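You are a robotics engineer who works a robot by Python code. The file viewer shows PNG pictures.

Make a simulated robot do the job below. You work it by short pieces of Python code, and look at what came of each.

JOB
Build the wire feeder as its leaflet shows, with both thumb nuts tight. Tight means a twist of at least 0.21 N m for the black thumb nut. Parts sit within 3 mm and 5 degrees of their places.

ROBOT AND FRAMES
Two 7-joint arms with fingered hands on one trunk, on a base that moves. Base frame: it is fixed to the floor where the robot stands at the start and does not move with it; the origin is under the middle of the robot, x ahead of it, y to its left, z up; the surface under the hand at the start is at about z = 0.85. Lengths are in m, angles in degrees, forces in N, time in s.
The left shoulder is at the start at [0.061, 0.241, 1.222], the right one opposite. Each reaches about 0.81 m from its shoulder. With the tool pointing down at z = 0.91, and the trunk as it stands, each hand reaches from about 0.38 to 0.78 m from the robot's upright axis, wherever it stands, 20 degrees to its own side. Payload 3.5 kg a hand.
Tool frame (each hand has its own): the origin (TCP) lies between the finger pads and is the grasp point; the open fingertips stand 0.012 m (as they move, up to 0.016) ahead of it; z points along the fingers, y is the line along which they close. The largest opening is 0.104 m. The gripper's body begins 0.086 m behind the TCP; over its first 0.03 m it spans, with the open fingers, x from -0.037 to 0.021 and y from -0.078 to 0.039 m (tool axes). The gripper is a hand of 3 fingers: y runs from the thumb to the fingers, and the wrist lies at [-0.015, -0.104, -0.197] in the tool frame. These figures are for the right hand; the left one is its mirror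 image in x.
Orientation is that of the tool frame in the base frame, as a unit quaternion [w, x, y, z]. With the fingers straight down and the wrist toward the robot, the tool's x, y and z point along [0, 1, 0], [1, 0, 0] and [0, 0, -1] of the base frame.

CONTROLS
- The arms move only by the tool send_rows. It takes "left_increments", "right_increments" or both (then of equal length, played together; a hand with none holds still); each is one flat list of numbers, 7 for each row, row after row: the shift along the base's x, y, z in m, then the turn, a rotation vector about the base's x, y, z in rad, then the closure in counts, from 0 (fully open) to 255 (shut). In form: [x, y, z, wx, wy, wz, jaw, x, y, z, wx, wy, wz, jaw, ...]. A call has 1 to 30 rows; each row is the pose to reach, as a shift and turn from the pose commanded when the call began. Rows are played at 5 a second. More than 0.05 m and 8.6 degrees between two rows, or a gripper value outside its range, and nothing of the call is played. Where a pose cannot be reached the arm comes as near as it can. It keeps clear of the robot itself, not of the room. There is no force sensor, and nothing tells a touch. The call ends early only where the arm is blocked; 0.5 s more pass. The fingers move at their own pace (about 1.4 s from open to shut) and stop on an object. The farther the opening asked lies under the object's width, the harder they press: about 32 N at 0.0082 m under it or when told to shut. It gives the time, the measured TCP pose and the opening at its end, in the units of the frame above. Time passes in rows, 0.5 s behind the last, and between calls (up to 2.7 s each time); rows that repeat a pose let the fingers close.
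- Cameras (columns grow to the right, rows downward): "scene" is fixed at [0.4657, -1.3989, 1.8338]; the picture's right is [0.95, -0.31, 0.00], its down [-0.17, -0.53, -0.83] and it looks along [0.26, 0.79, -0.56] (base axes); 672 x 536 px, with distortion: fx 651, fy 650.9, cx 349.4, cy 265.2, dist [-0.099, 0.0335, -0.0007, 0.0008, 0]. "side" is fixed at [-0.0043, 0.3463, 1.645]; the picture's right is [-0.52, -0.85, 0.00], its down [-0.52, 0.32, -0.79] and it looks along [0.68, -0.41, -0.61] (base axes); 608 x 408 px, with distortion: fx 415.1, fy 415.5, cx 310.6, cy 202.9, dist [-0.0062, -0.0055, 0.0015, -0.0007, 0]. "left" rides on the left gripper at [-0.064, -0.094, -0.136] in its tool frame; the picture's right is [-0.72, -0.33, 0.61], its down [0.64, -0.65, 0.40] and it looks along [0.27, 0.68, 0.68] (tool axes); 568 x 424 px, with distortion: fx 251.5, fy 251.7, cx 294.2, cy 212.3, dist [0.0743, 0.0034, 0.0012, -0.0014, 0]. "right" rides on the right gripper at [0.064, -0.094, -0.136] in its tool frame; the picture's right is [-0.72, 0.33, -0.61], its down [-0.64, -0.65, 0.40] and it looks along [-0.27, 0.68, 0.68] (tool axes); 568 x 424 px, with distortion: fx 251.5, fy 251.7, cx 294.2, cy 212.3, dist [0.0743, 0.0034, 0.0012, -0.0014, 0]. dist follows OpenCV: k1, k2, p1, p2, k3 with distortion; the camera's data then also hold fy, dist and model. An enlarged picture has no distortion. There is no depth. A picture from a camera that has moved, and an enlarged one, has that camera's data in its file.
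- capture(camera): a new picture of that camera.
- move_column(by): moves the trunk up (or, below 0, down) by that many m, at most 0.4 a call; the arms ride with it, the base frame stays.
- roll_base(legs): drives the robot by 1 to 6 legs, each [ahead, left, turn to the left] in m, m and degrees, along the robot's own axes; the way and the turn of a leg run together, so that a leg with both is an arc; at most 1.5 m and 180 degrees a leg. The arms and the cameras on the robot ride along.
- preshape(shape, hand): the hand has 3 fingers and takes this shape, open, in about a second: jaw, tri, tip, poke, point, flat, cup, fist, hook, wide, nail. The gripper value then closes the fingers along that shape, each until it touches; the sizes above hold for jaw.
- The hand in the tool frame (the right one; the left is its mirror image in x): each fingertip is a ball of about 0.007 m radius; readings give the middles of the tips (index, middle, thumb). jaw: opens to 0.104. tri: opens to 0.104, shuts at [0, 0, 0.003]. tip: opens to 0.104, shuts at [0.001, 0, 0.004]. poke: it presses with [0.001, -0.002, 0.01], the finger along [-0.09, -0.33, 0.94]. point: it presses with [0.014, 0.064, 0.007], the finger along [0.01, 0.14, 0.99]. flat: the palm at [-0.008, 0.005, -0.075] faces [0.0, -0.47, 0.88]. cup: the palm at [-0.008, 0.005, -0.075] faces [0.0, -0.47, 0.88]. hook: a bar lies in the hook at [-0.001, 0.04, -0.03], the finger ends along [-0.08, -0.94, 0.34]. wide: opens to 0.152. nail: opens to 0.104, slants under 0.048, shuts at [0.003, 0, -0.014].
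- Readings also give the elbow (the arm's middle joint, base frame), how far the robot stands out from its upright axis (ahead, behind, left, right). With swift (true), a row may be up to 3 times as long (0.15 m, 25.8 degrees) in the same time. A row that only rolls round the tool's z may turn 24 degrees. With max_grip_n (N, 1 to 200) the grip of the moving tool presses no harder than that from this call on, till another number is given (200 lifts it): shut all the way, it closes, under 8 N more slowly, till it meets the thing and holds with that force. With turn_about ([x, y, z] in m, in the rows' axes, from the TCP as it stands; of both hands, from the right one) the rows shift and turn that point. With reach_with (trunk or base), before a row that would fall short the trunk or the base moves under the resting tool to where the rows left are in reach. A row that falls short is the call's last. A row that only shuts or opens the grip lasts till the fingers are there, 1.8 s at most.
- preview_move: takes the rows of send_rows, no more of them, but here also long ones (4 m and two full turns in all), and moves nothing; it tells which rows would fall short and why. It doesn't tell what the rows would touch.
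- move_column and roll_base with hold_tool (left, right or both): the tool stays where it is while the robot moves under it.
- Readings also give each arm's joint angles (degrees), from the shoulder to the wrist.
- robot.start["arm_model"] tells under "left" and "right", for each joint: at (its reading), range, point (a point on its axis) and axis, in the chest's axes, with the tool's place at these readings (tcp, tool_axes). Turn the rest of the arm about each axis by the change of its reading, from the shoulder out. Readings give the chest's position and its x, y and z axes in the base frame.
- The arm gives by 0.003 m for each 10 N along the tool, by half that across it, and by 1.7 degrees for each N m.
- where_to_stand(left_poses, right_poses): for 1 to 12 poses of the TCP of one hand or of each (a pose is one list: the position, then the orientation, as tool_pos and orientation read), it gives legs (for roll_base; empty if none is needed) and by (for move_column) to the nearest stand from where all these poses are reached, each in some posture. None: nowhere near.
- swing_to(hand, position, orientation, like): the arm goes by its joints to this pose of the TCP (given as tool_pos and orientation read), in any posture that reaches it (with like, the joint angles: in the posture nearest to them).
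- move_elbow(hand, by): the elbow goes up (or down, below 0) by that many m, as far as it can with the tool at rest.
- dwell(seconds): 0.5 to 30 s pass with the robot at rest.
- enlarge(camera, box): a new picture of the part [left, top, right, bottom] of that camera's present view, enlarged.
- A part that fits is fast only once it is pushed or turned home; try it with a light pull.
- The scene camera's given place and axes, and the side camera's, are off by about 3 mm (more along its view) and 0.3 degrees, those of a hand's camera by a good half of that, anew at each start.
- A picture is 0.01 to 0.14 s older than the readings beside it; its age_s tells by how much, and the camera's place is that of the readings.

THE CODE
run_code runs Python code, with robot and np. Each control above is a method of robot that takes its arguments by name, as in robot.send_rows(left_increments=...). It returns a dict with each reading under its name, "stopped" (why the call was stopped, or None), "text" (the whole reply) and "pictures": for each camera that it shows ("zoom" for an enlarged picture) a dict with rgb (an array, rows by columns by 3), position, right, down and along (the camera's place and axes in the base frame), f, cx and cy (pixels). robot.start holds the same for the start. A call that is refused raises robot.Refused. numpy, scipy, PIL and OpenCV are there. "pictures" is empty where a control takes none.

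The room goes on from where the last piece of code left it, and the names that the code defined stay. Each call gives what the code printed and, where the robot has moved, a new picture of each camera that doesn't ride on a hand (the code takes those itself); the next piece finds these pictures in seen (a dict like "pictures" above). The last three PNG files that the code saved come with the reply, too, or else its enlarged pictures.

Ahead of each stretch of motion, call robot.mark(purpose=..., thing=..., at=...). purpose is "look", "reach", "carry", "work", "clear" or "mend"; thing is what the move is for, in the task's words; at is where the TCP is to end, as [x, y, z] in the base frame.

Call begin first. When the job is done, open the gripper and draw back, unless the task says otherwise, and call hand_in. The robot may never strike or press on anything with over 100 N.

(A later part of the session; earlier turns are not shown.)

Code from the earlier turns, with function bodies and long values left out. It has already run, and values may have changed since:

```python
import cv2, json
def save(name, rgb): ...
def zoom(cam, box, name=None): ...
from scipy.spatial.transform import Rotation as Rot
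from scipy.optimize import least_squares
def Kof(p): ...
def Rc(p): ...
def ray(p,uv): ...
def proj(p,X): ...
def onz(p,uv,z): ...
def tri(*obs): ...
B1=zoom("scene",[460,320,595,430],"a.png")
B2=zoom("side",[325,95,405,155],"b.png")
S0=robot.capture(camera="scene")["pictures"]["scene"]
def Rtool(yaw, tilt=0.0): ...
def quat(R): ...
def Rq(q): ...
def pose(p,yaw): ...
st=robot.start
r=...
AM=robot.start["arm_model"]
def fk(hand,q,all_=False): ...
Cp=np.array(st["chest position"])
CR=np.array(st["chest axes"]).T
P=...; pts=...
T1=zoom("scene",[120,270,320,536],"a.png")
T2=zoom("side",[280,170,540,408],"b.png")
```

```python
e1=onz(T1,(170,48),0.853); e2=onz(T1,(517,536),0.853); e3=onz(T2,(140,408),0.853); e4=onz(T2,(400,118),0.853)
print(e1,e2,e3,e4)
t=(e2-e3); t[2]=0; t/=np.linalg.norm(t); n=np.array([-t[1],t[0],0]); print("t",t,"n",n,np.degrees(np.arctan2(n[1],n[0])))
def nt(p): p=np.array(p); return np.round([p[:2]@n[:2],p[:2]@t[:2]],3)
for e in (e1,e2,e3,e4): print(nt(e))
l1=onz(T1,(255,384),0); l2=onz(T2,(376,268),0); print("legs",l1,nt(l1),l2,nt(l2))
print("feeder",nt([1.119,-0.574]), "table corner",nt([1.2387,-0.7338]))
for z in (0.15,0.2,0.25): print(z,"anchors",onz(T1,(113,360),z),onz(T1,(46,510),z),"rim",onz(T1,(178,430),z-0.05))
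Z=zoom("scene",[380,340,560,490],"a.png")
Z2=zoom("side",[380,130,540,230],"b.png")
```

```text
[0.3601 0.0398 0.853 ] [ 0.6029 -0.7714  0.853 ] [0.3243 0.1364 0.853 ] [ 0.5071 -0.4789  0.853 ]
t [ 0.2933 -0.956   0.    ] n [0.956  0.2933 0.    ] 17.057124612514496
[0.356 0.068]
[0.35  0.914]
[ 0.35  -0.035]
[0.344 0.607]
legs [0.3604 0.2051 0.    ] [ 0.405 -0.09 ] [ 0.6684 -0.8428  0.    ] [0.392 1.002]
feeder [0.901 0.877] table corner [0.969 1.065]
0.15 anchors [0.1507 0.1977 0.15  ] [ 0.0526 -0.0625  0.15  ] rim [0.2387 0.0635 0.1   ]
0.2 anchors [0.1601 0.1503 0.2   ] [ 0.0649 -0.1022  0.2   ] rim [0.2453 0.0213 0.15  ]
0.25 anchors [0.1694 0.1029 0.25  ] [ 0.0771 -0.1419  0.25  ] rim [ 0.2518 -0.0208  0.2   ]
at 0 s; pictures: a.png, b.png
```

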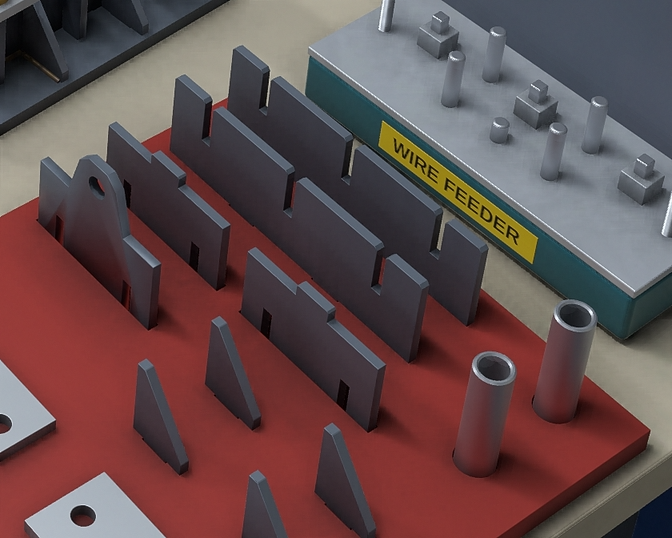

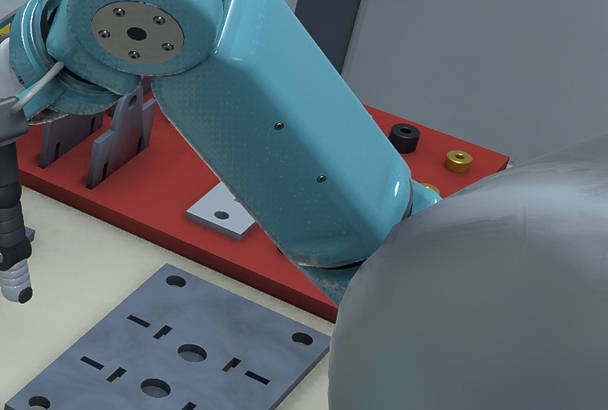

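```python
CAMS={"scene":(672,536),"side":(608,408),"left":(568,424),"right":(568,424)}
def cap(cam): return robot.capture(camera=cam)["pictures"][cam]
def zoom_at(cam,X,mag=6.0,name=None,full=None):
    p=full or cap(cam); u,v=proj(p,X); W,H=CAMS[cam]
    w,h=W/mag/2,H/mag/2
    u=min(max(u,w),W-w); v=min(max(v,h),H-h)
    return zoom(cam,[int(round(u-w)),int(round(v-h)),int(round(u+w)),int(round(v+h))],name)
def crop(p,X,half=100,scale=3):
    u,v=proj(p,X); 
    M=np.array([[scale,0,-(u-half)*scale],[0,scale,-(v-half)*scale]])
    return cv2.warpAffine(np.asarray(p["rgb"]),M,(int(2*half*scale),int(2*half*scale)),flags=cv2.INTER_CUBIC)
ims=[]
for cam in ("right","scene","side"):
    p=zoom_at(cam,[0.6395,-0.1401,0.875]); ims.append(crop(p,[0.6395,-0.1401,0.875],100,2.5))
save("a.png",np.hstack(ims))
ims=[]
for cam in ("left","scene","side"):
    p=zoom_at(cam,[0.5912,0.2202,0.875]); ims.append(crop(p,[0.5912,0.2202,0.875],100,2.5))
save("b.png",np.hstack(ims))
ims=[]
for cam in ("left","scene","side"):
    p=zoom_at(cam,[0.5468,0.1955,0.875]); ims.append(crop(p,[0.5468,0.1955,0.875],100,2.5))
save("c.png",np.hstack(ims))
for u in [(52,290),(45,330),(20,362),(48,312),(22,200)]:
    v=ray(S0,u); o=S0["position"]; print(u,o+v*(0-o[1])/v[1])
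```

```text
(52, 290) [0.1774 0.     0.9344]
(45, 330) [0.1326 0.     0.8218]
(20, 362) [0.0494 0.     0.7377]
(48, 312) [0.1528 0.     0.8735]
(22, 200) [0.1723 0.     1.1791]
at 0 s; pictures: a.png, b.png, c.png
```

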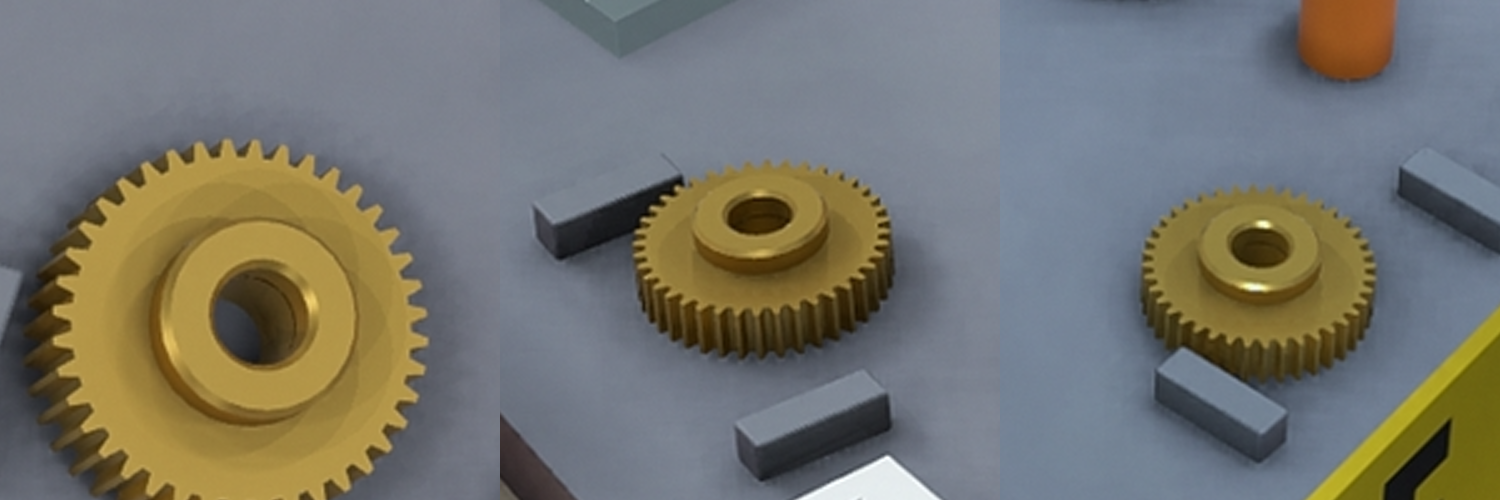

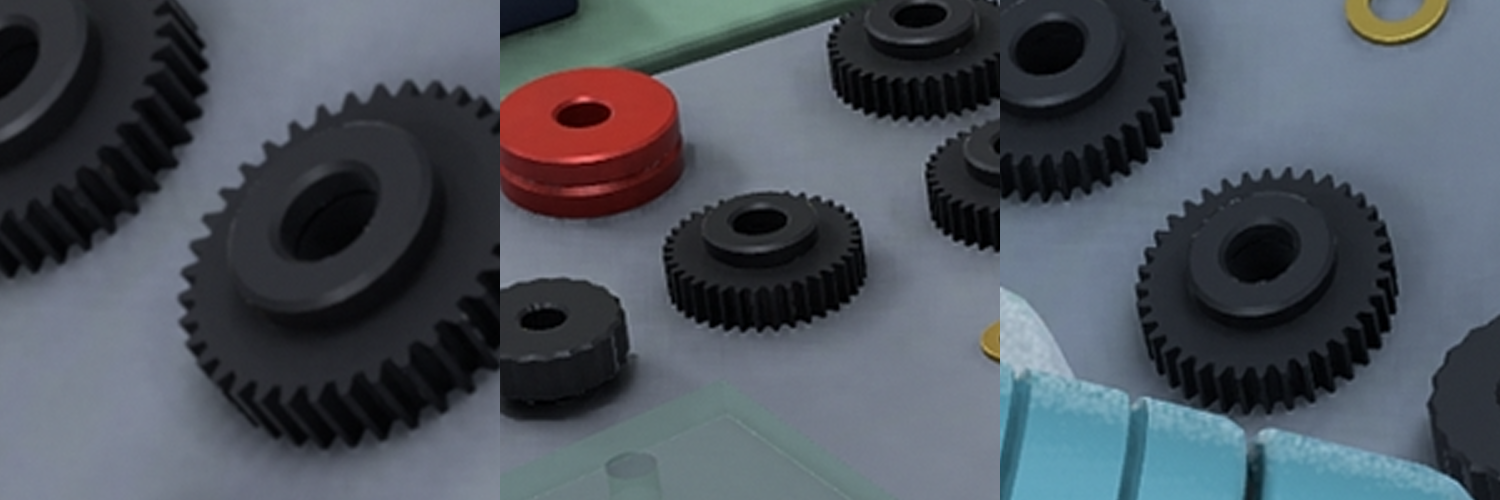

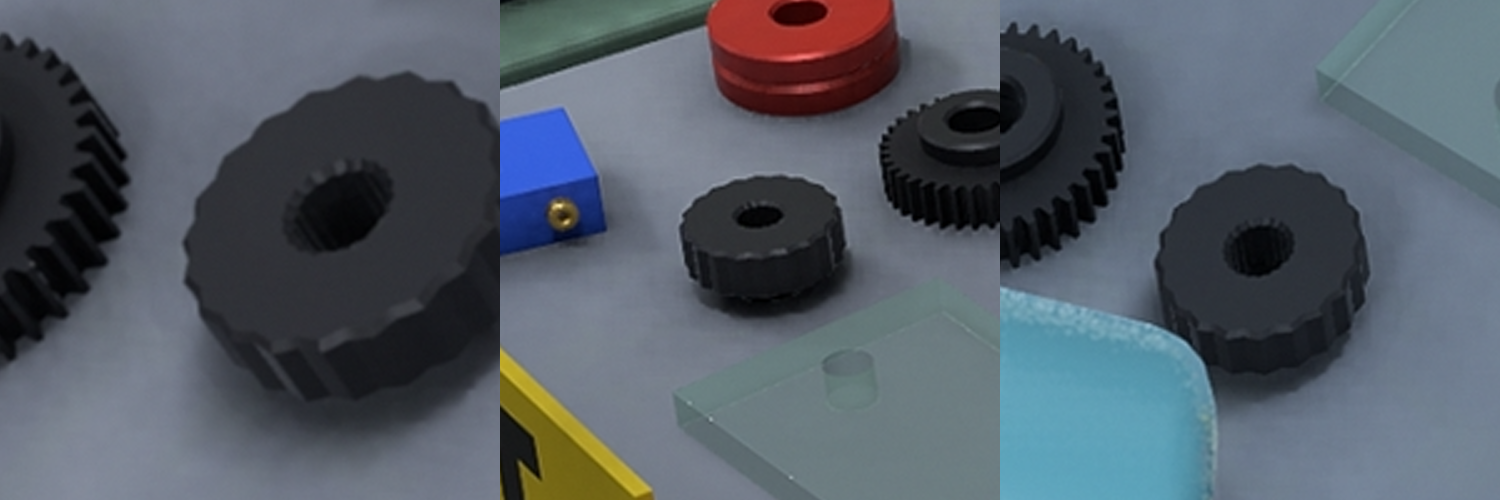

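```python
from scipy.ndimage import map_coordinates, gaussian_filter
from scipy.optimize import minimize
def ortho(p,c,half=0.025,res=0.0001,yaw=0):
    N=int(2*half/res); g=(np.arange(N)-(N-1)/2)*res
    # picture up = direction yaw, picture right = yaw-90
    up=np.array([np.cos(np.radians(yaw)),np.sin(np.radians(yaw)),0]); rt=np.array([up[1],-up[0],0])
    X=np.array(c)[None,None,:]+g[None,:,None]*rt-g[:,None,None]*up
    uv=proj(p,X.reshape(-1,3)).reshape(N,N,2).astype(np.float32)
    return cv2.remap(np.asarray(p["rgb"]).astype(np.uint8),uv[...,0],uv[...,1],cv2.INTER_CUBIC)
def fitcircle(p,c,rlo,rhi,search=0.003,res=0.0001,sig=1.5,arc=None):
    half=rhi+search+0.002
    im=ortho(p,c,half,res).astype(np.float32); im=np.sqrt(im+4)
    N=im.shape[0]; m=(N-1)/2
    gx=np.stack([gaussian_filter(im[...,k],sig,order=(0,1)) for k in range(3)],-1)
    gy=np.stack([gaussian_filter(im[...,k],sig,order=(1,0)) for k in range(3)],-1)
    th=np.linspace(0,2*np.pi,90,endpoint=False) if arc is None else np.radians(np.linspace(arc[0],arc[1],90))
    # th is the base-frame angle
    cs,sn=-np.sin(th),-np.cos(th)
    def score(cx,cy,r):
        x=(cx[...,None]+r[...,None]*cs); y=(cy[...,None]+r[...,None]*sn)
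        xs=x.reshape(-1,len(th)).astype(np.float32); ys=y.reshape(-1,len(th)).astype(np.float32)
        out=[]
        for i in range(0,len(xs),30000):
            a=cv2.remap(gx,xs[i:i+30000],ys[i:i+30000],cv2.INTER_LINEAR); b=cv2.remap(gy,xs[i:i+30000],ys[i:i+30000],cv2.INTER_LINEAR)
            rad=np.linalg.norm(a*cs[None,:,None]+b*sn[None,:,None],axis=-1); tan=np.linalg.norm(-a*sn[None,:,None]+b*cs[None,:,None],axis=-1)
            out.append(np.sqrt(np.maximum(rad-tan,0)+1e-4).mean(1))
        return np.concatenate(out).reshape(cx.shape)
    s=search/res
    G=np.meshgrid(m+np.arange(-s,s+.1,2),m+np.arange(-s,s+.1,2),np.arange(rlo/res,rhi/res+.1,2),indexing="ij")
    S=score(*G); i=np.unravel_index(S.argmax(),S.shape); x0=[g[i] for g in G]
    G=np.meshgrid(x0[0]+np.arange(-2,2.1,.25),x0[1]+np.arange(-2,2.1,.25),np.clip(x0[2]+np.arange(-2,2.1,.25),rlo/res,rhi/res),indexing="ij")
    S=score(*G); i=np.unravel_index(S.argmax(),S.shape); x=[g[i] for g in G]
    return np.array(c)+np.array([-(x[1]-m)*res,-(x[0]-m)*res,0]),x[2]*res,S.max()
def circ(c,r,n=72):
    th=np.linspace(0,2*np.pi,n); return np.array(c)+r*np.c_[np.cos(th),np.sin(th),0*th]
def show(p,c,curves=(),half=60,scale=3,col=(0,255,0)):
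    im=crop(p,c,half,scale).copy(); u,v=proj(p,c)
    for cv in curves:
        uv=(proj(p,cv).reshape(-1,2)-[u-half,v-half])*scale
        if len(uv)==1: cv2.circle(im,tuple(int(round(a*16)) for a in uv[0]),32,col,-1,cv2.LINE_AA,4)
        else: cv2.polylines(im,[np.round(uv*16).astype(np.int32)],False,col,1,cv2.LINE_AA,4)
    return im
def sheet(ims,cols):
    h=max(i.shape[0] for i in ims); w=max(i.shape[1] for i in ims)
    ims=[np.pad(i,((0,h-i.shape[0]),(0,w-i.shape[1]),(0,0))) for i in ims]
    while len(ims)%cols: ims.append(np.zeros_like(ims[0]))
    return np.vstack([np.hstack(ims[i:i+cols]) for i in range(0,len(ims),cols)])
PT={k:tri(*v)[0] for k,v in P.items()} if isinstance(P,dict) else None
print(PT is None)
PT=dict(brass=[0.6395,-0.1401,0.8794],sp1=[0.6861,-0.1923,0.8944],sp2=[0.7833,-0.0684,0.8941],red1=[0.7252,-0.083,0.8797],grey1=[0.7339,-0.1752,0.8794],grey2=[0.7184,0.0176,0.8796],nut1=[0.8079,-0.17,0.88],
gearA=[0.698,0.0862,0.8792],gearB=[0.6439,0.2337,0.8792],gearC=[0.5912,0.2202,0.8788],gearD=[0.6334,0.29,0.8787],nut2=[0.5468,0.1955,0.8801],wash1=[0.6344,0.1817,0.8661],wash2=[0.6832,0.2766,0.8658],red2=[0.5677,0.2788,0.879])
FULL={c:cap(c) for c in CAMS}
ZP={}
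for k,X in PT.items():
    for cam in CAMS:
        u,v=proj(FULL[cam],X); W,H=CAMS[cam]
        if 8<u<W-8 and 8<v<H-8: ZP[k,cam]=zoom_at(cam,X,full=FULL[cam])
for cam,nm in (("right","a.png"),("left","b.png")):
    save(nm,sheet([cv2.putText(ortho(ZP[k,cam],PT[k],0.03,0.0002),k,(5,20),0,0.6,(255,255,0),1) for k in PT if (k,cam) in ZP],5))
save("c.png",sheet([cv2.putText(ortho(ZP[k,"scene"],PT[k],0.03,0.0002),k,(5,20),0,0.6,(255,255,0),1) for k in PT],5))
```

```text
True
at 0 s; pictures: a.png, b.png, c.png
```

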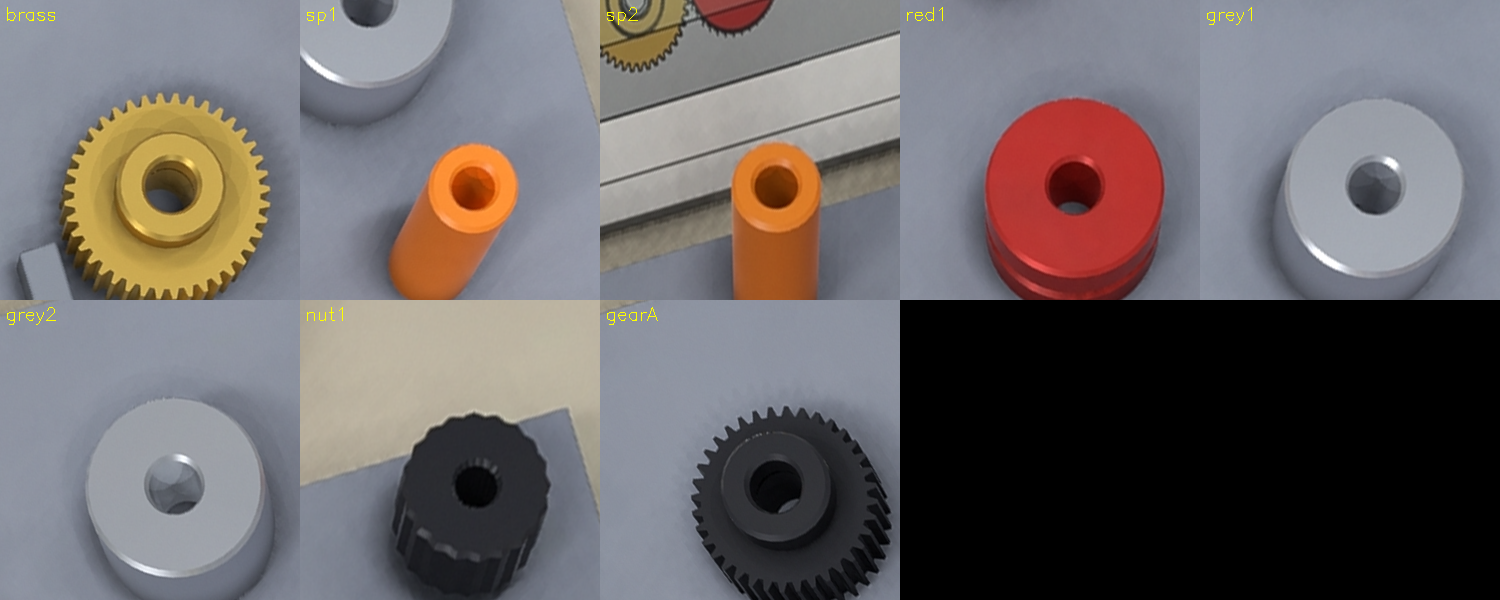

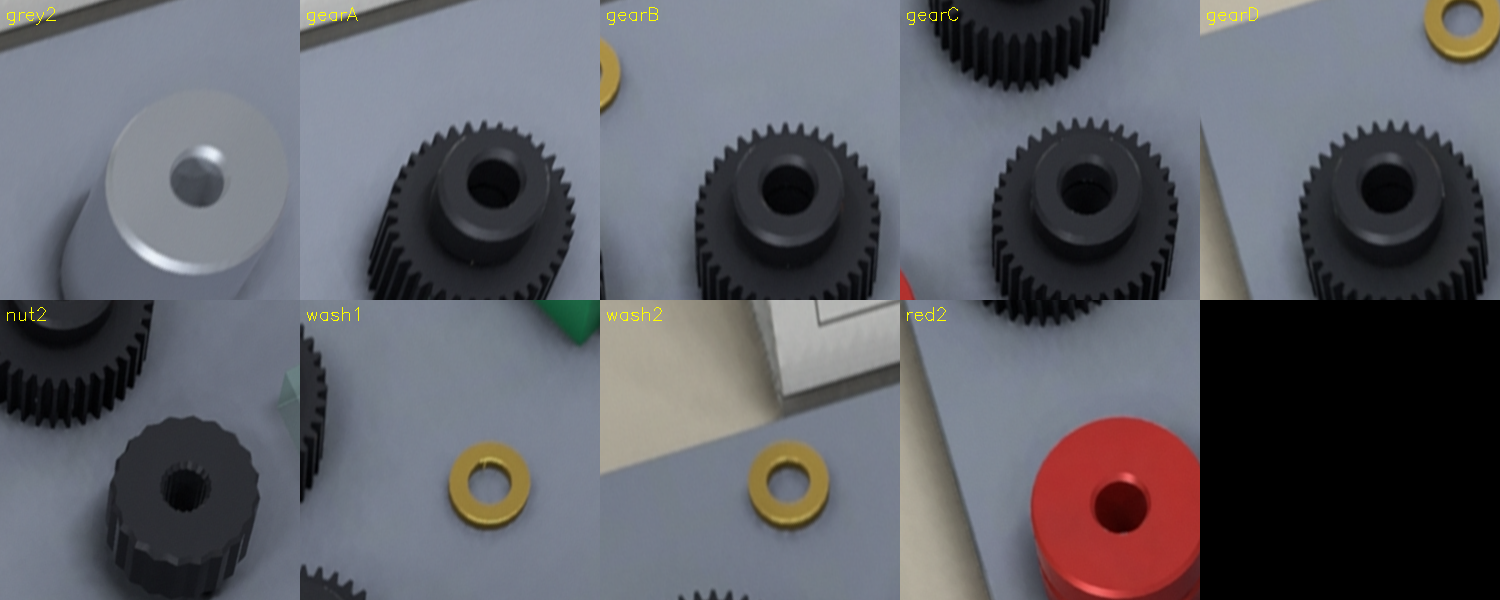

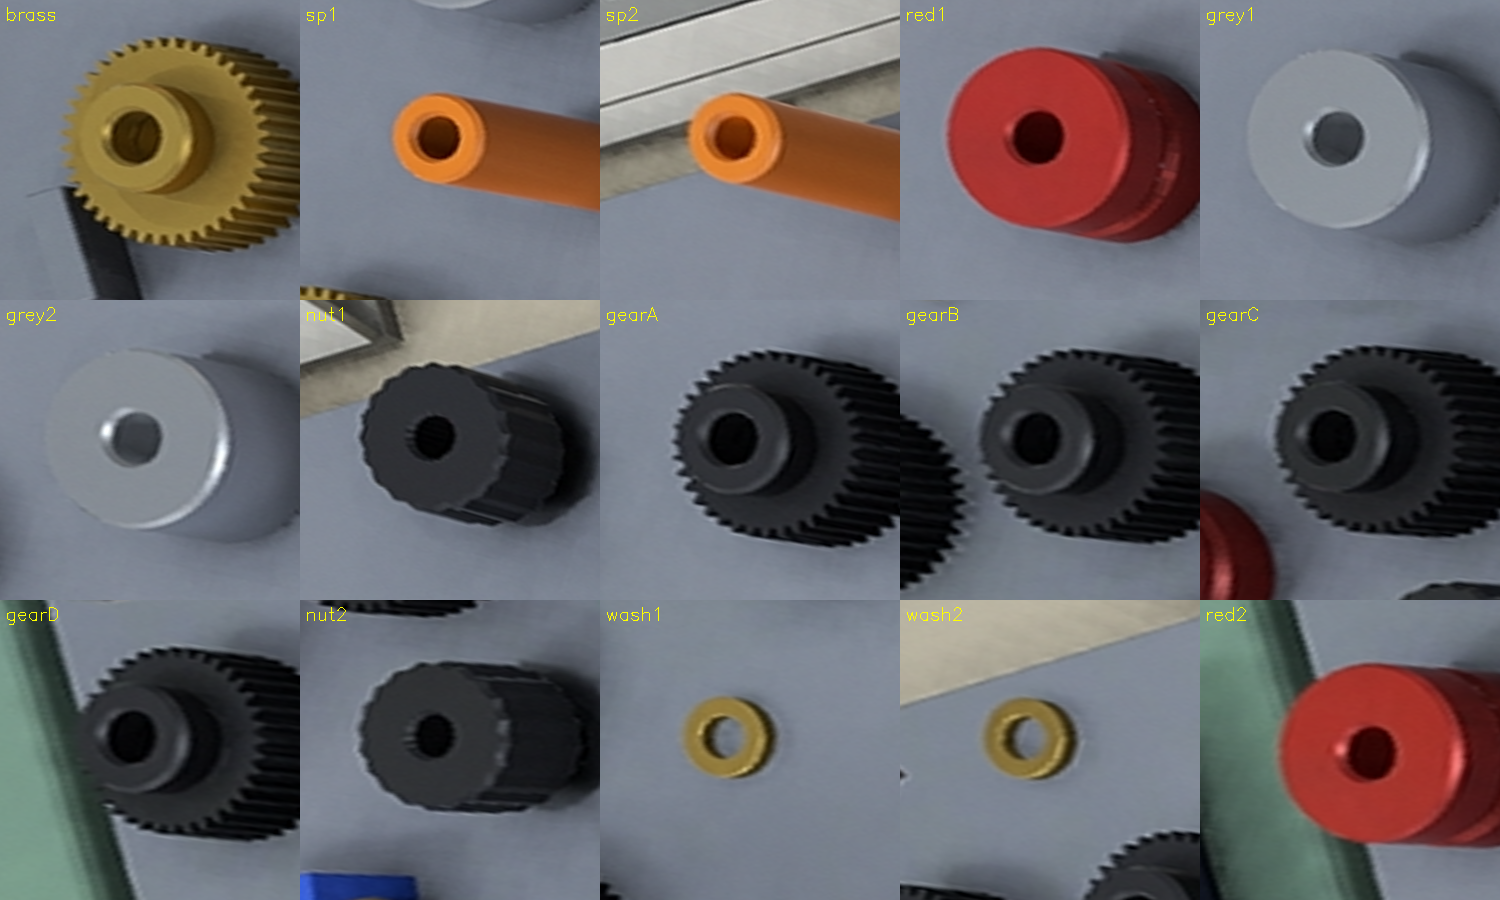

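```python
def rr(k):
    if k.startswith("wash"): return (0.0077,0.0083)
    if k.startswith("sp"): return (0.005,0.0056)
    if k.startswith("nut"): return (0.0047,0.0054)
    return (0.0057,0.0064)
off={"right":[-0.007,-0.005,0],"left":[-0.007,-0.008,0],"scene":[0.0025,0.003,0],"side":[-0.002,-0.002,0]}
OBS={}; ims=[]
for (k,cam),p in ZP.items():
    if cam=="side" and k in("gearD","red2"): continue
    c0=np.array(PT[k])+off[cam]
    if k=="red2": c0=c0+([-0.001,-0.007,0])
    c,r,s=fitcircle(p,c0,*rr(k),search=0.003)
    OBS[k,cam]=c
    o=ortho(p,c,0.01,0.000125).copy(); cv2.circle(o,(int(79.5*16),int(79.5*16)),int(r/0.000125*16),(0,255,0),1,cv2.LINE_AA,4)
    ims.append(cv2.putText(o,k+" "+cam,(2,12),0,0.45,(255,255,0),1))
save("a.png",sheet(ims,9))
```

```text
at 0 s; pictures: a.png
```

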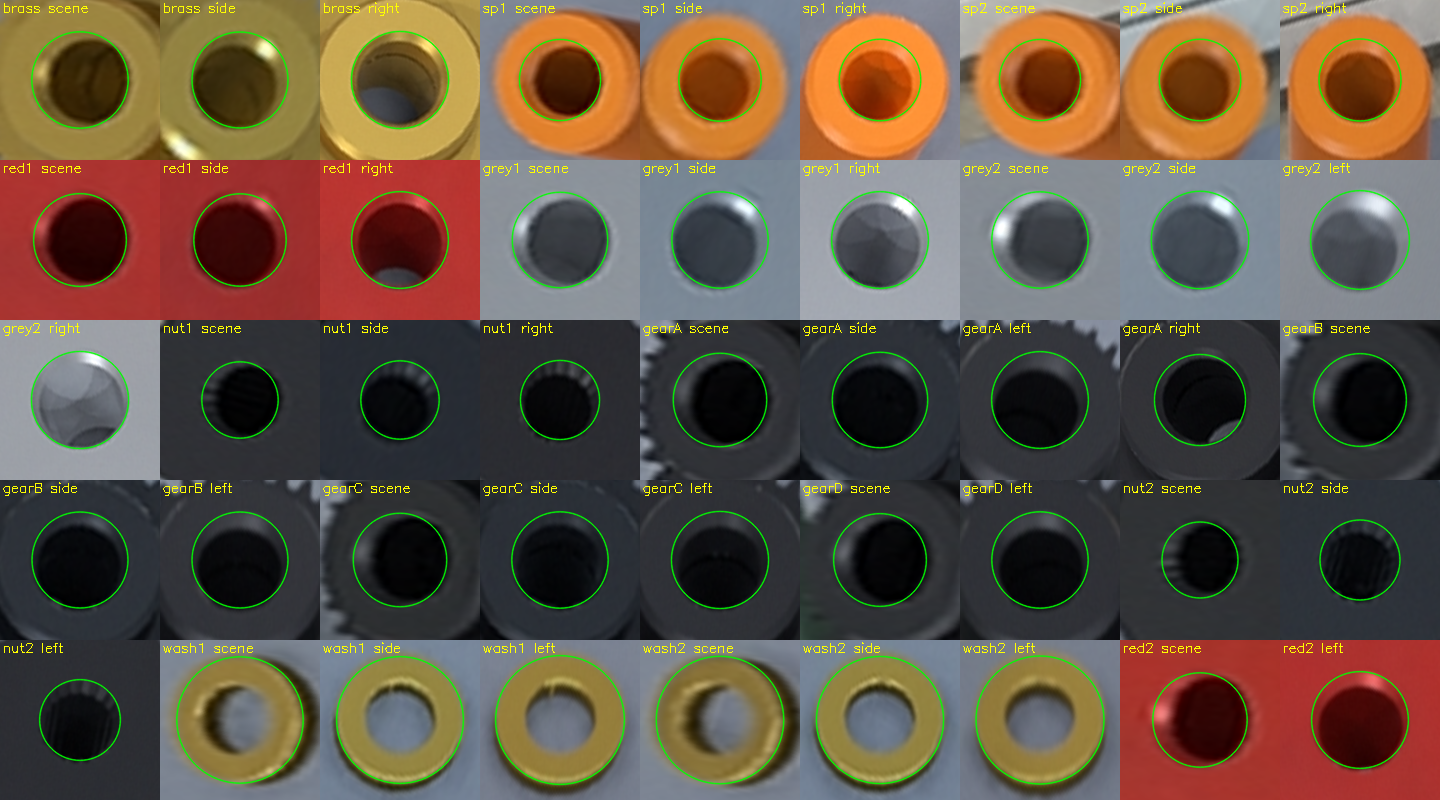

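```python
names=list(PT); cams=list(CAMS)
RAYS=[]
for (k,cam),c in OBS.items():
    o=np.array(FULL[cam]["position"]); v=c-o; RAYS.append((k,cam,v/np.linalg.norm(v),0.00025))
fe={}
for k,(a,b) in pts.items() if isinstance(pts,dict) else []: pass
FP={"studL_top":((141,38),(186,220)),"studL_bot":((128,134),(180,313)),"studR_top":((541,314),(408,87)),"studR_bot":((517,415),(398,177)),
"shBL_top":((283,135),(232,194)),"shFL_top":((227,169),(287,212)),"shBR_top":((422,232),(310,147)),"shFR_top":((366,267),(364,166)),
"pin_top":((287,260),(322,230)),"cornerBL":((176,74),(88,298)),"cornerBR":((625,385),(343,143))}
X0=dict(PT)
for k,(a,b) in FP.items():
    RAYS.append((k,"scene",ray(B1,a),0.0005)); RAYS.append((k,"side",ray(B2,b),0.0008)); X0[k]=tri((B1,a),(B2,b))[0]
keys=list(X0)
same=[["brass","gearA","gearB","gearC","gearD"],["sp1","sp2"],["red1","red2","grey1","grey2"],["nut1","nut2"],["wash1","wash2"],["studL_top","studR_top"],["shBL_top","shFL_top","shBR_top","shFR_top"],["cornerBL","cornerBR"]]
def res(x):
    C={c:x[6*i:6*i+6] for i,c in enumerate(cams)}; X={k:x[24+3*i:27+3*i] for i,k in enumerate(keys)}
    r=[]
    RR={c:Rot.from_rotvec(C[c][3:]).as_matrix() for c in cams}
    for k,cam,v,s in RAYS:
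        r+=list(np.cross(X[k]-FULL[cam]["position"]-C[cam][:3],RR[cam]@v)/s)
    for c in cams:
        f=1 if c in("scene","side") else 0.6
        r+=list(C[c][:3]/(0.003*f))+list(C[c][3:]/np.radians(0.3*f))
    for g in same:
        m=np.mean([X[k][2] for k in g]); r+=[(X[k][2]-m)/0.0001 for k in g]
    return np.array(r)
x0=np.r_[np.zeros(24),np.concatenate([X0[k] for k in keys])]
s=least_squares(res,x0,x_scale=0.001)
cov=np.linalg.inv(s.jac.T@s.jac); sd=np.sqrt(np.diag(cov))
for i,c in enumerate(cams): print(c,s.x[6*i:6*i+3]*1000,np.degrees(s.x[6*i+3:6*i+6]))
XB={k:s.x[24+3*i:27+3*i] for i,k in enumerate(keys)}
for i,k in enumerate(keys): print(k,XB[k],sd[24+3*i:27+3*i]*1000)
print("rms",np.sqrt(np.mean(s.fun**2)))
CORR={c:s.x[6*i:6*i+6].copy() for i,c in enumerate(cams)}
```

```text
scene [-3.0068 -0.6521  0.3323] [-0.0479  0.258   0.1353]
side [-1.1016 -1.4766 -1.4761] [-0.1891  0.0381 -0.1235]
left [ 2.027   0.1903 -0.8823] [ 0.2289 -0.0008  0.1652]
right [-0.5479  0.5761  1.2941] [0.0147 0.0648 0.1242]
brass [ 0.631  -0.1431  0.8823] [1.3724 1.3259 1.5812]
sp1 [ 0.6775 -0.1957  0.8971] [1.4116 1.3725 1.5636]
sp2 [ 0.774  -0.0723  0.8971] [1.5346 1.4049 1.5681]
red1 [ 0.7161 -0.0867  0.8822] [1.4657 1.367  1.585 ]
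grey1 [ 0.7249 -0.1788  0.8822] [1.4723 1.3971 1.5841]
grey2 [0.7091 0.0137 0.8822] [1.4772 1.3865 1.5857]
nut1 [ 0.7986 -0.1735  0.8833] [1.5678 1.4472 1.5881]
gearA [0.6883 0.0821 0.8823] [1.4757 1.4051 1.584 ]
gearB [0.6343 0.2284 0.8823] [1.5055 1.4816 1.5867]
gearC [0.582  0.2152 0.8823] [1.442  1.4361 1.5851]
gearD [0.6238 0.2842 0.8823] [1.5376 1.5676 1.5887]
nut2 [0.5381 0.1909 0.8833] [1.3872 1.3887 1.5849]
wash1 [0.6249 0.177  0.8694] [1.465  1.4276 1.6197]
wash2 [0.673  0.2709 0.8693] [1.5795 1.5667 1.6244]
red2 [0.5553 0.2663 0.8822] [1.4569 1.5027 1.5871]
studL_top [ 1.0744 -0.474   0.9528] [2.0786 1.9337 1.7843]
studL_bot [ 1.0749 -0.4744  0.8967] [2.1023 1.9273 1.8639]
studR_top [ 1.1427 -0.6788  0.9528] [2.3019 2.1091 1.787 ]
studR_bot [ 1.1433 -0.6793  0.8961] [2.3611 2.1256 1.985 ]
shBL_top [ 1.1136 -0.5344  0.9352] [2.176  1.9913 1.7771]
shFL_top [ 1.0795 -0.5462  0.9352] [2.119  1.9703 1.7767]
shBR_top [ 1.1374 -0.6067  0.9352] [2.254  2.0528 1.778 ]
shFR_top [ 1.1035 -0.618   0.9352] [2.1969 2.0332 1.7776]
pin_top [ 1.0915 -0.582   0.9104] [2.1874 2.0128 1.8904]
cornerBL [ 1.1167 -0.4428  0.8959] [2.1688 1.9544 1.8817]
cornerBR [ 1.1953 -0.679   0.8959] [2.4229 2.1483 1.8847]
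rms 0.2792482632730128
at 0 s; pictures: none, as the robot has not moved
```

```python
def fix(p,cam):
    q=dict(p); c=CORR[cam]; R=Rot.from_rotvec(c[3:]).as_matrix()
    q["position"]=np.array(p["position"])+c[:3]
    for k in("right","down","along"): q[k]=R@np.array(p[k])
    return q
a=zoom("scene",[160,150,272,240],"a.png")
b=zoom("side",[340,125,440,215],"b.png")
def gearline(c,Z,ph,m=0.001):
    rp=Z*m/2; out=[]
    for i in range(Z):
        a=ph+2*np.pi*i/Z; pa=2*np.pi/Z
        for r,f in((rp-1.25*m,-0.36),(rp,-0.23),(rp+m,-0.1),(rp+m,0.1),(rp,0.23),(rp-1.25*m,0.36)):
            out.append([r*np.cos(a+f*pa),r*np.sin(a+f*pa),0])
    out.append(out[0]); return np.array(out)+c
def teeth(p,c,Zs,rp,arc=None):
    th=np.linspace(0,2*np.pi,1440,endpoint=False)
    if arc is not None: th=np.radians(np.linspace(arc[0],arc[1],1440))
    g=0
    for r in (rp-0.0004,rp,rp+0.0004):
        uv=proj(p,np.array(c)+r*np.c_[np.cos(th),np.sin(th),0*th])
        g=g+np.stack([map_coordinates(np.asarray(p["rgb"])[...,k].astype(float),[uv[:,1],uv[:,0]],order=1) for k in range(3)],-1)/3
    return th,g
ims=[]
for k,cam,rp in (("brass","right",0.020),("gearA","right",0.018),("gearC","left",0.018)):
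    p=fix(ZP[k,cam],cam); c=XB[k]-[0,0,0.004]
    th,g=teeth(p,c,None,rp); F=np.abs(np.fft.rfft(g[:,0]-g[:,2]+ (g.mean(1) if k!="brass" else 0)))
    print(k,25+np.argsort(-F[25:60])[:4])
    ims.append(show(p,c,[circ(XB[k],0.011),circ(c,rp+0.001),circ(c-[0,0,0.010],rp+0.001),circ(c,0.011)],half=110,scale=2.3))
save("c.png",np.hstack(ims))
```

```text
brass [39 40 41 38]
gearA [34 38 36 37]
gearC [33 38 35 39]
at 0 s; pictures: a.png, b.png, c.png
```

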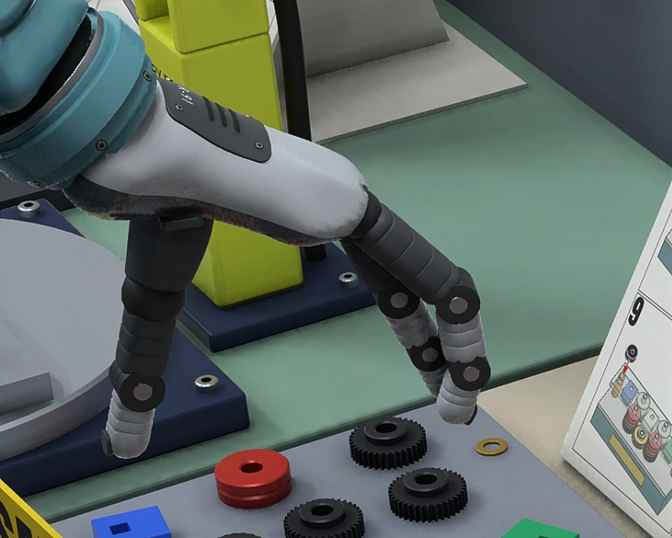

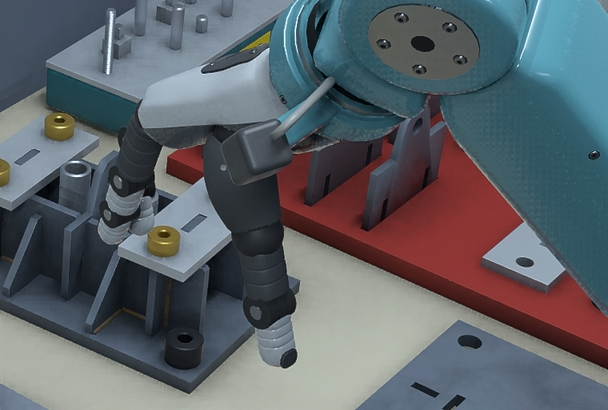

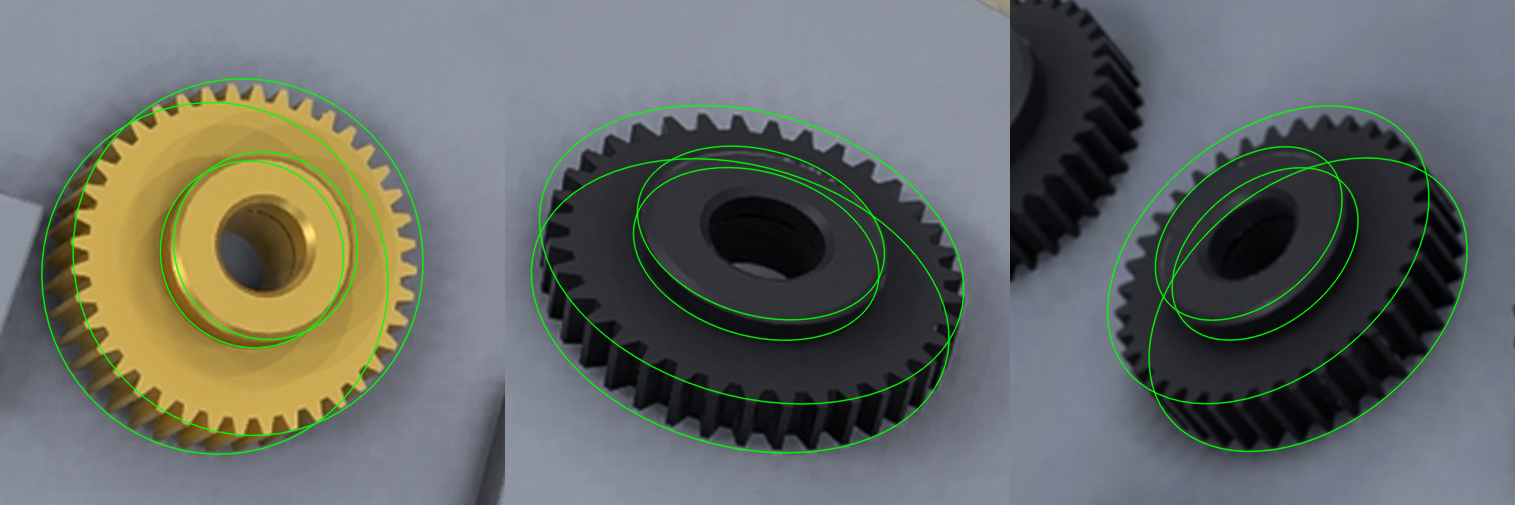

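```python
def toothcoef(p,c,Z,rp,arc=None):
    th,g=teeth(p,c,None,rp,arc); v=g.mean(1)
    v=v-gaussian_filter(v,1440/Z*(360/(arc[1]-arc[0]) if arc is not None else 1)*0.6,mode="wrap" if arc is None else "nearest")
    return (np.abs(v)*0+v)@np.exp(-1j*Z*th)/len(th)
ims=[]
for k,cam,Z in (("brass","right",40),("gearA","right",36),("gearC","left",36)):
    p=fix(ZP[k,cam],cam); rp=Z*0.0005
    th=np.linspace(0,2*np.pi,1440,endpoint=False)
    best=[]
    for dz in np.arange(0.003,0.0071,0.00025):
        _,g=teeth(p,XB[k]-[0,0,dz],None,rp)
        v=(g[:,0]-g[:,2]) if k=="brass" else np.abs(g.mean(1)-np.median(teeth(p,XB[k]-[0,0,dz],None,rp-0.003)[1].mean(1)))*-1
        F=np.fft.rfft(v); best.append((abs(F[Z]),dz,-np.angle(F[Z])/Z,25+np.argmax(np.abs(F[25:60]))))
    b=max(best); print(k,b)
    c=XB[k]-[0,0,b[1]]
    ims.append(show(p,c,[gearline(c,Z,b[2]),gearline(XB[k]-[0,0,0.014],Z,b[2])],half=110,scale=3))
save("a.png",np.hstack(ims[:2]))
save("b.png",ims[2])
```

```text
brass (np.float64(28525.881707344644), np.float64(0.005500000000000002), np.float64(0.07399315856329569), np.int64(40))
gearA (np.float64(12774.7390473978), np.float64(0.005250000000000002), np.float64(-0.027901607415170657), np.int64(36))
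gearC (np.float64(15715.988104557307), np.float64(0.005500000000000002), np.float64(-0.054159893139030815), np.int64(36))
at 0 s; pictures: a.png, b.png
```

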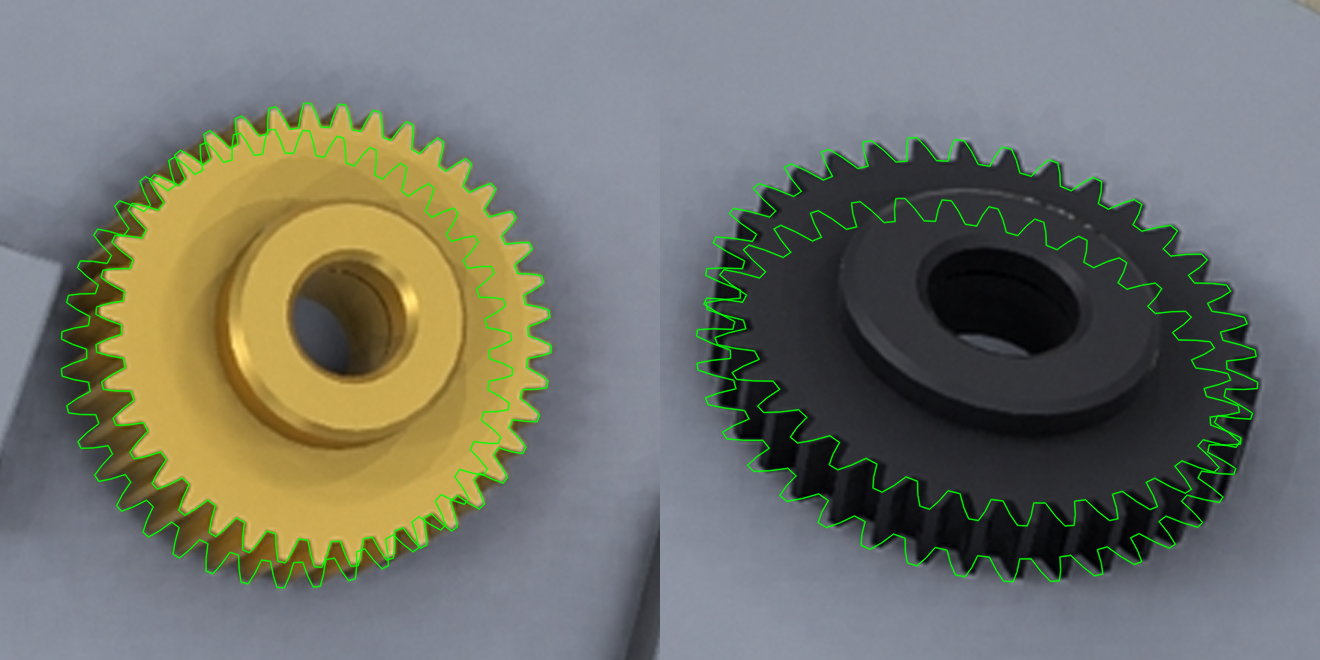

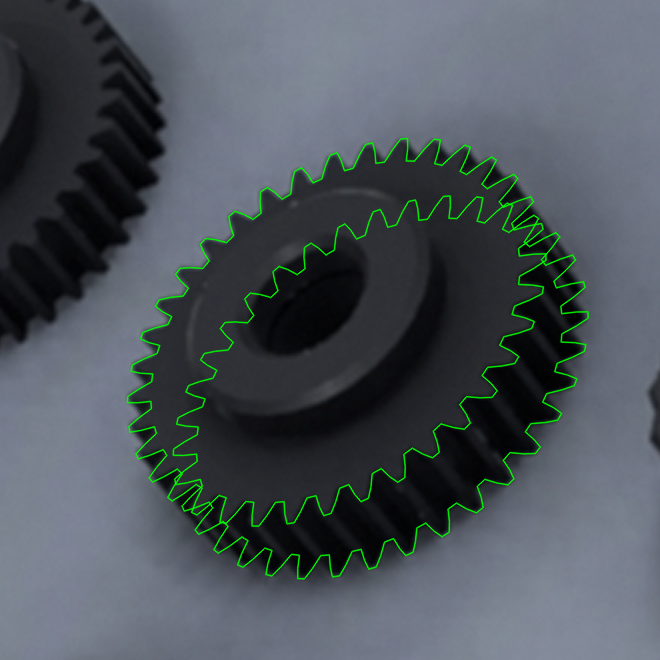

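```python
FO=(XB["studL_top"]+XB["studR_top"])/2; FO[2]=0.8959
fu=XB["studR_top"]-XB["studL_top"]; fu[2]=0; fu/=np.linalg.norm(fu); fv=np.array([-fu[1],fu[0],0])
FYAW=np.degrees(np.arctan2(fv[1],fv[0])); print(FO,FYAW)
def toF(X): d=np.array(X)-FO; return np.array([d@fu,d@fv,d[2]])*1000
def Fw(u,v,z): return FO+(u*fu+v*fv+np.array([0,0,z]))/1000
for k in FP: print(k,toF(XB[k]))
def box(u,v,hu,hv,z0,z1):
    c=[(u-hu,v-hv),(u+hu,v-hv),(u+hu,v+hv),(u-hu,v+hv),(u-hu,v-hv)]
    return [np.array([Fw(a,b,z) for a,b in c]) for z in (z0,z1)]+[np.array([Fw(a,b,z0),Fw(a,b,z1)]) for a,b in c[:4]]
ps=fix(zoom_at("scene",Fw(0,0,20)),"scene"); pd=fix(zoom_at("side",Fw(0,0,20)),"side")
cur=box(0,12,9,9,0,15)+box(0,12,4,4,15,25)+box(76,12,9,9,0,15)+box(76,12,4,4,15,25)+box(-76,12,9,9,0,15)+box(-76,12,4,4,15,25)
save("a.png",np.hstack([show(ps,Fw(0,0,15),[],80,4),show(ps,Fw(0,0,15),cur,80,4)]))
save("b.png",np.hstack([show(pd,Fw(0,0,15),[],80,4),show(pd,Fw(0,0,15),cur,80,4)]))
save("c.png",np.hstack([show(ps,Fw(90,0,25),[],80,4),show(ps,Fw(90,0,25),cur,80,4)]))
```

```text
[ 1.1086 -0.5764  0.8959] 18.435026698467656
studL_top [-107.9707    0.       56.8896]
studL_bot [-107.4062    0.2851    0.7961]
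studR_top [107.9707   0.      56.8919]
studR_bot [108.63     0.3625   0.2018]
shBL_top [-38.3066  18.07    39.3041]
shFL_top [-37.8228 -18.0816  39.3139]
shBR_top [37.8975 17.7846 39.3013]
shFR_top [ 37.869  -17.9724  39.306 ]
pin_top [ -0.0659 -17.9214  14.4626]
cornerBL [-124.1279   49.9706    0.0232]
cornerBR [124.7812  49.855    0.0431]
at 0 s; pictures: a.png, b.png, c.png
```

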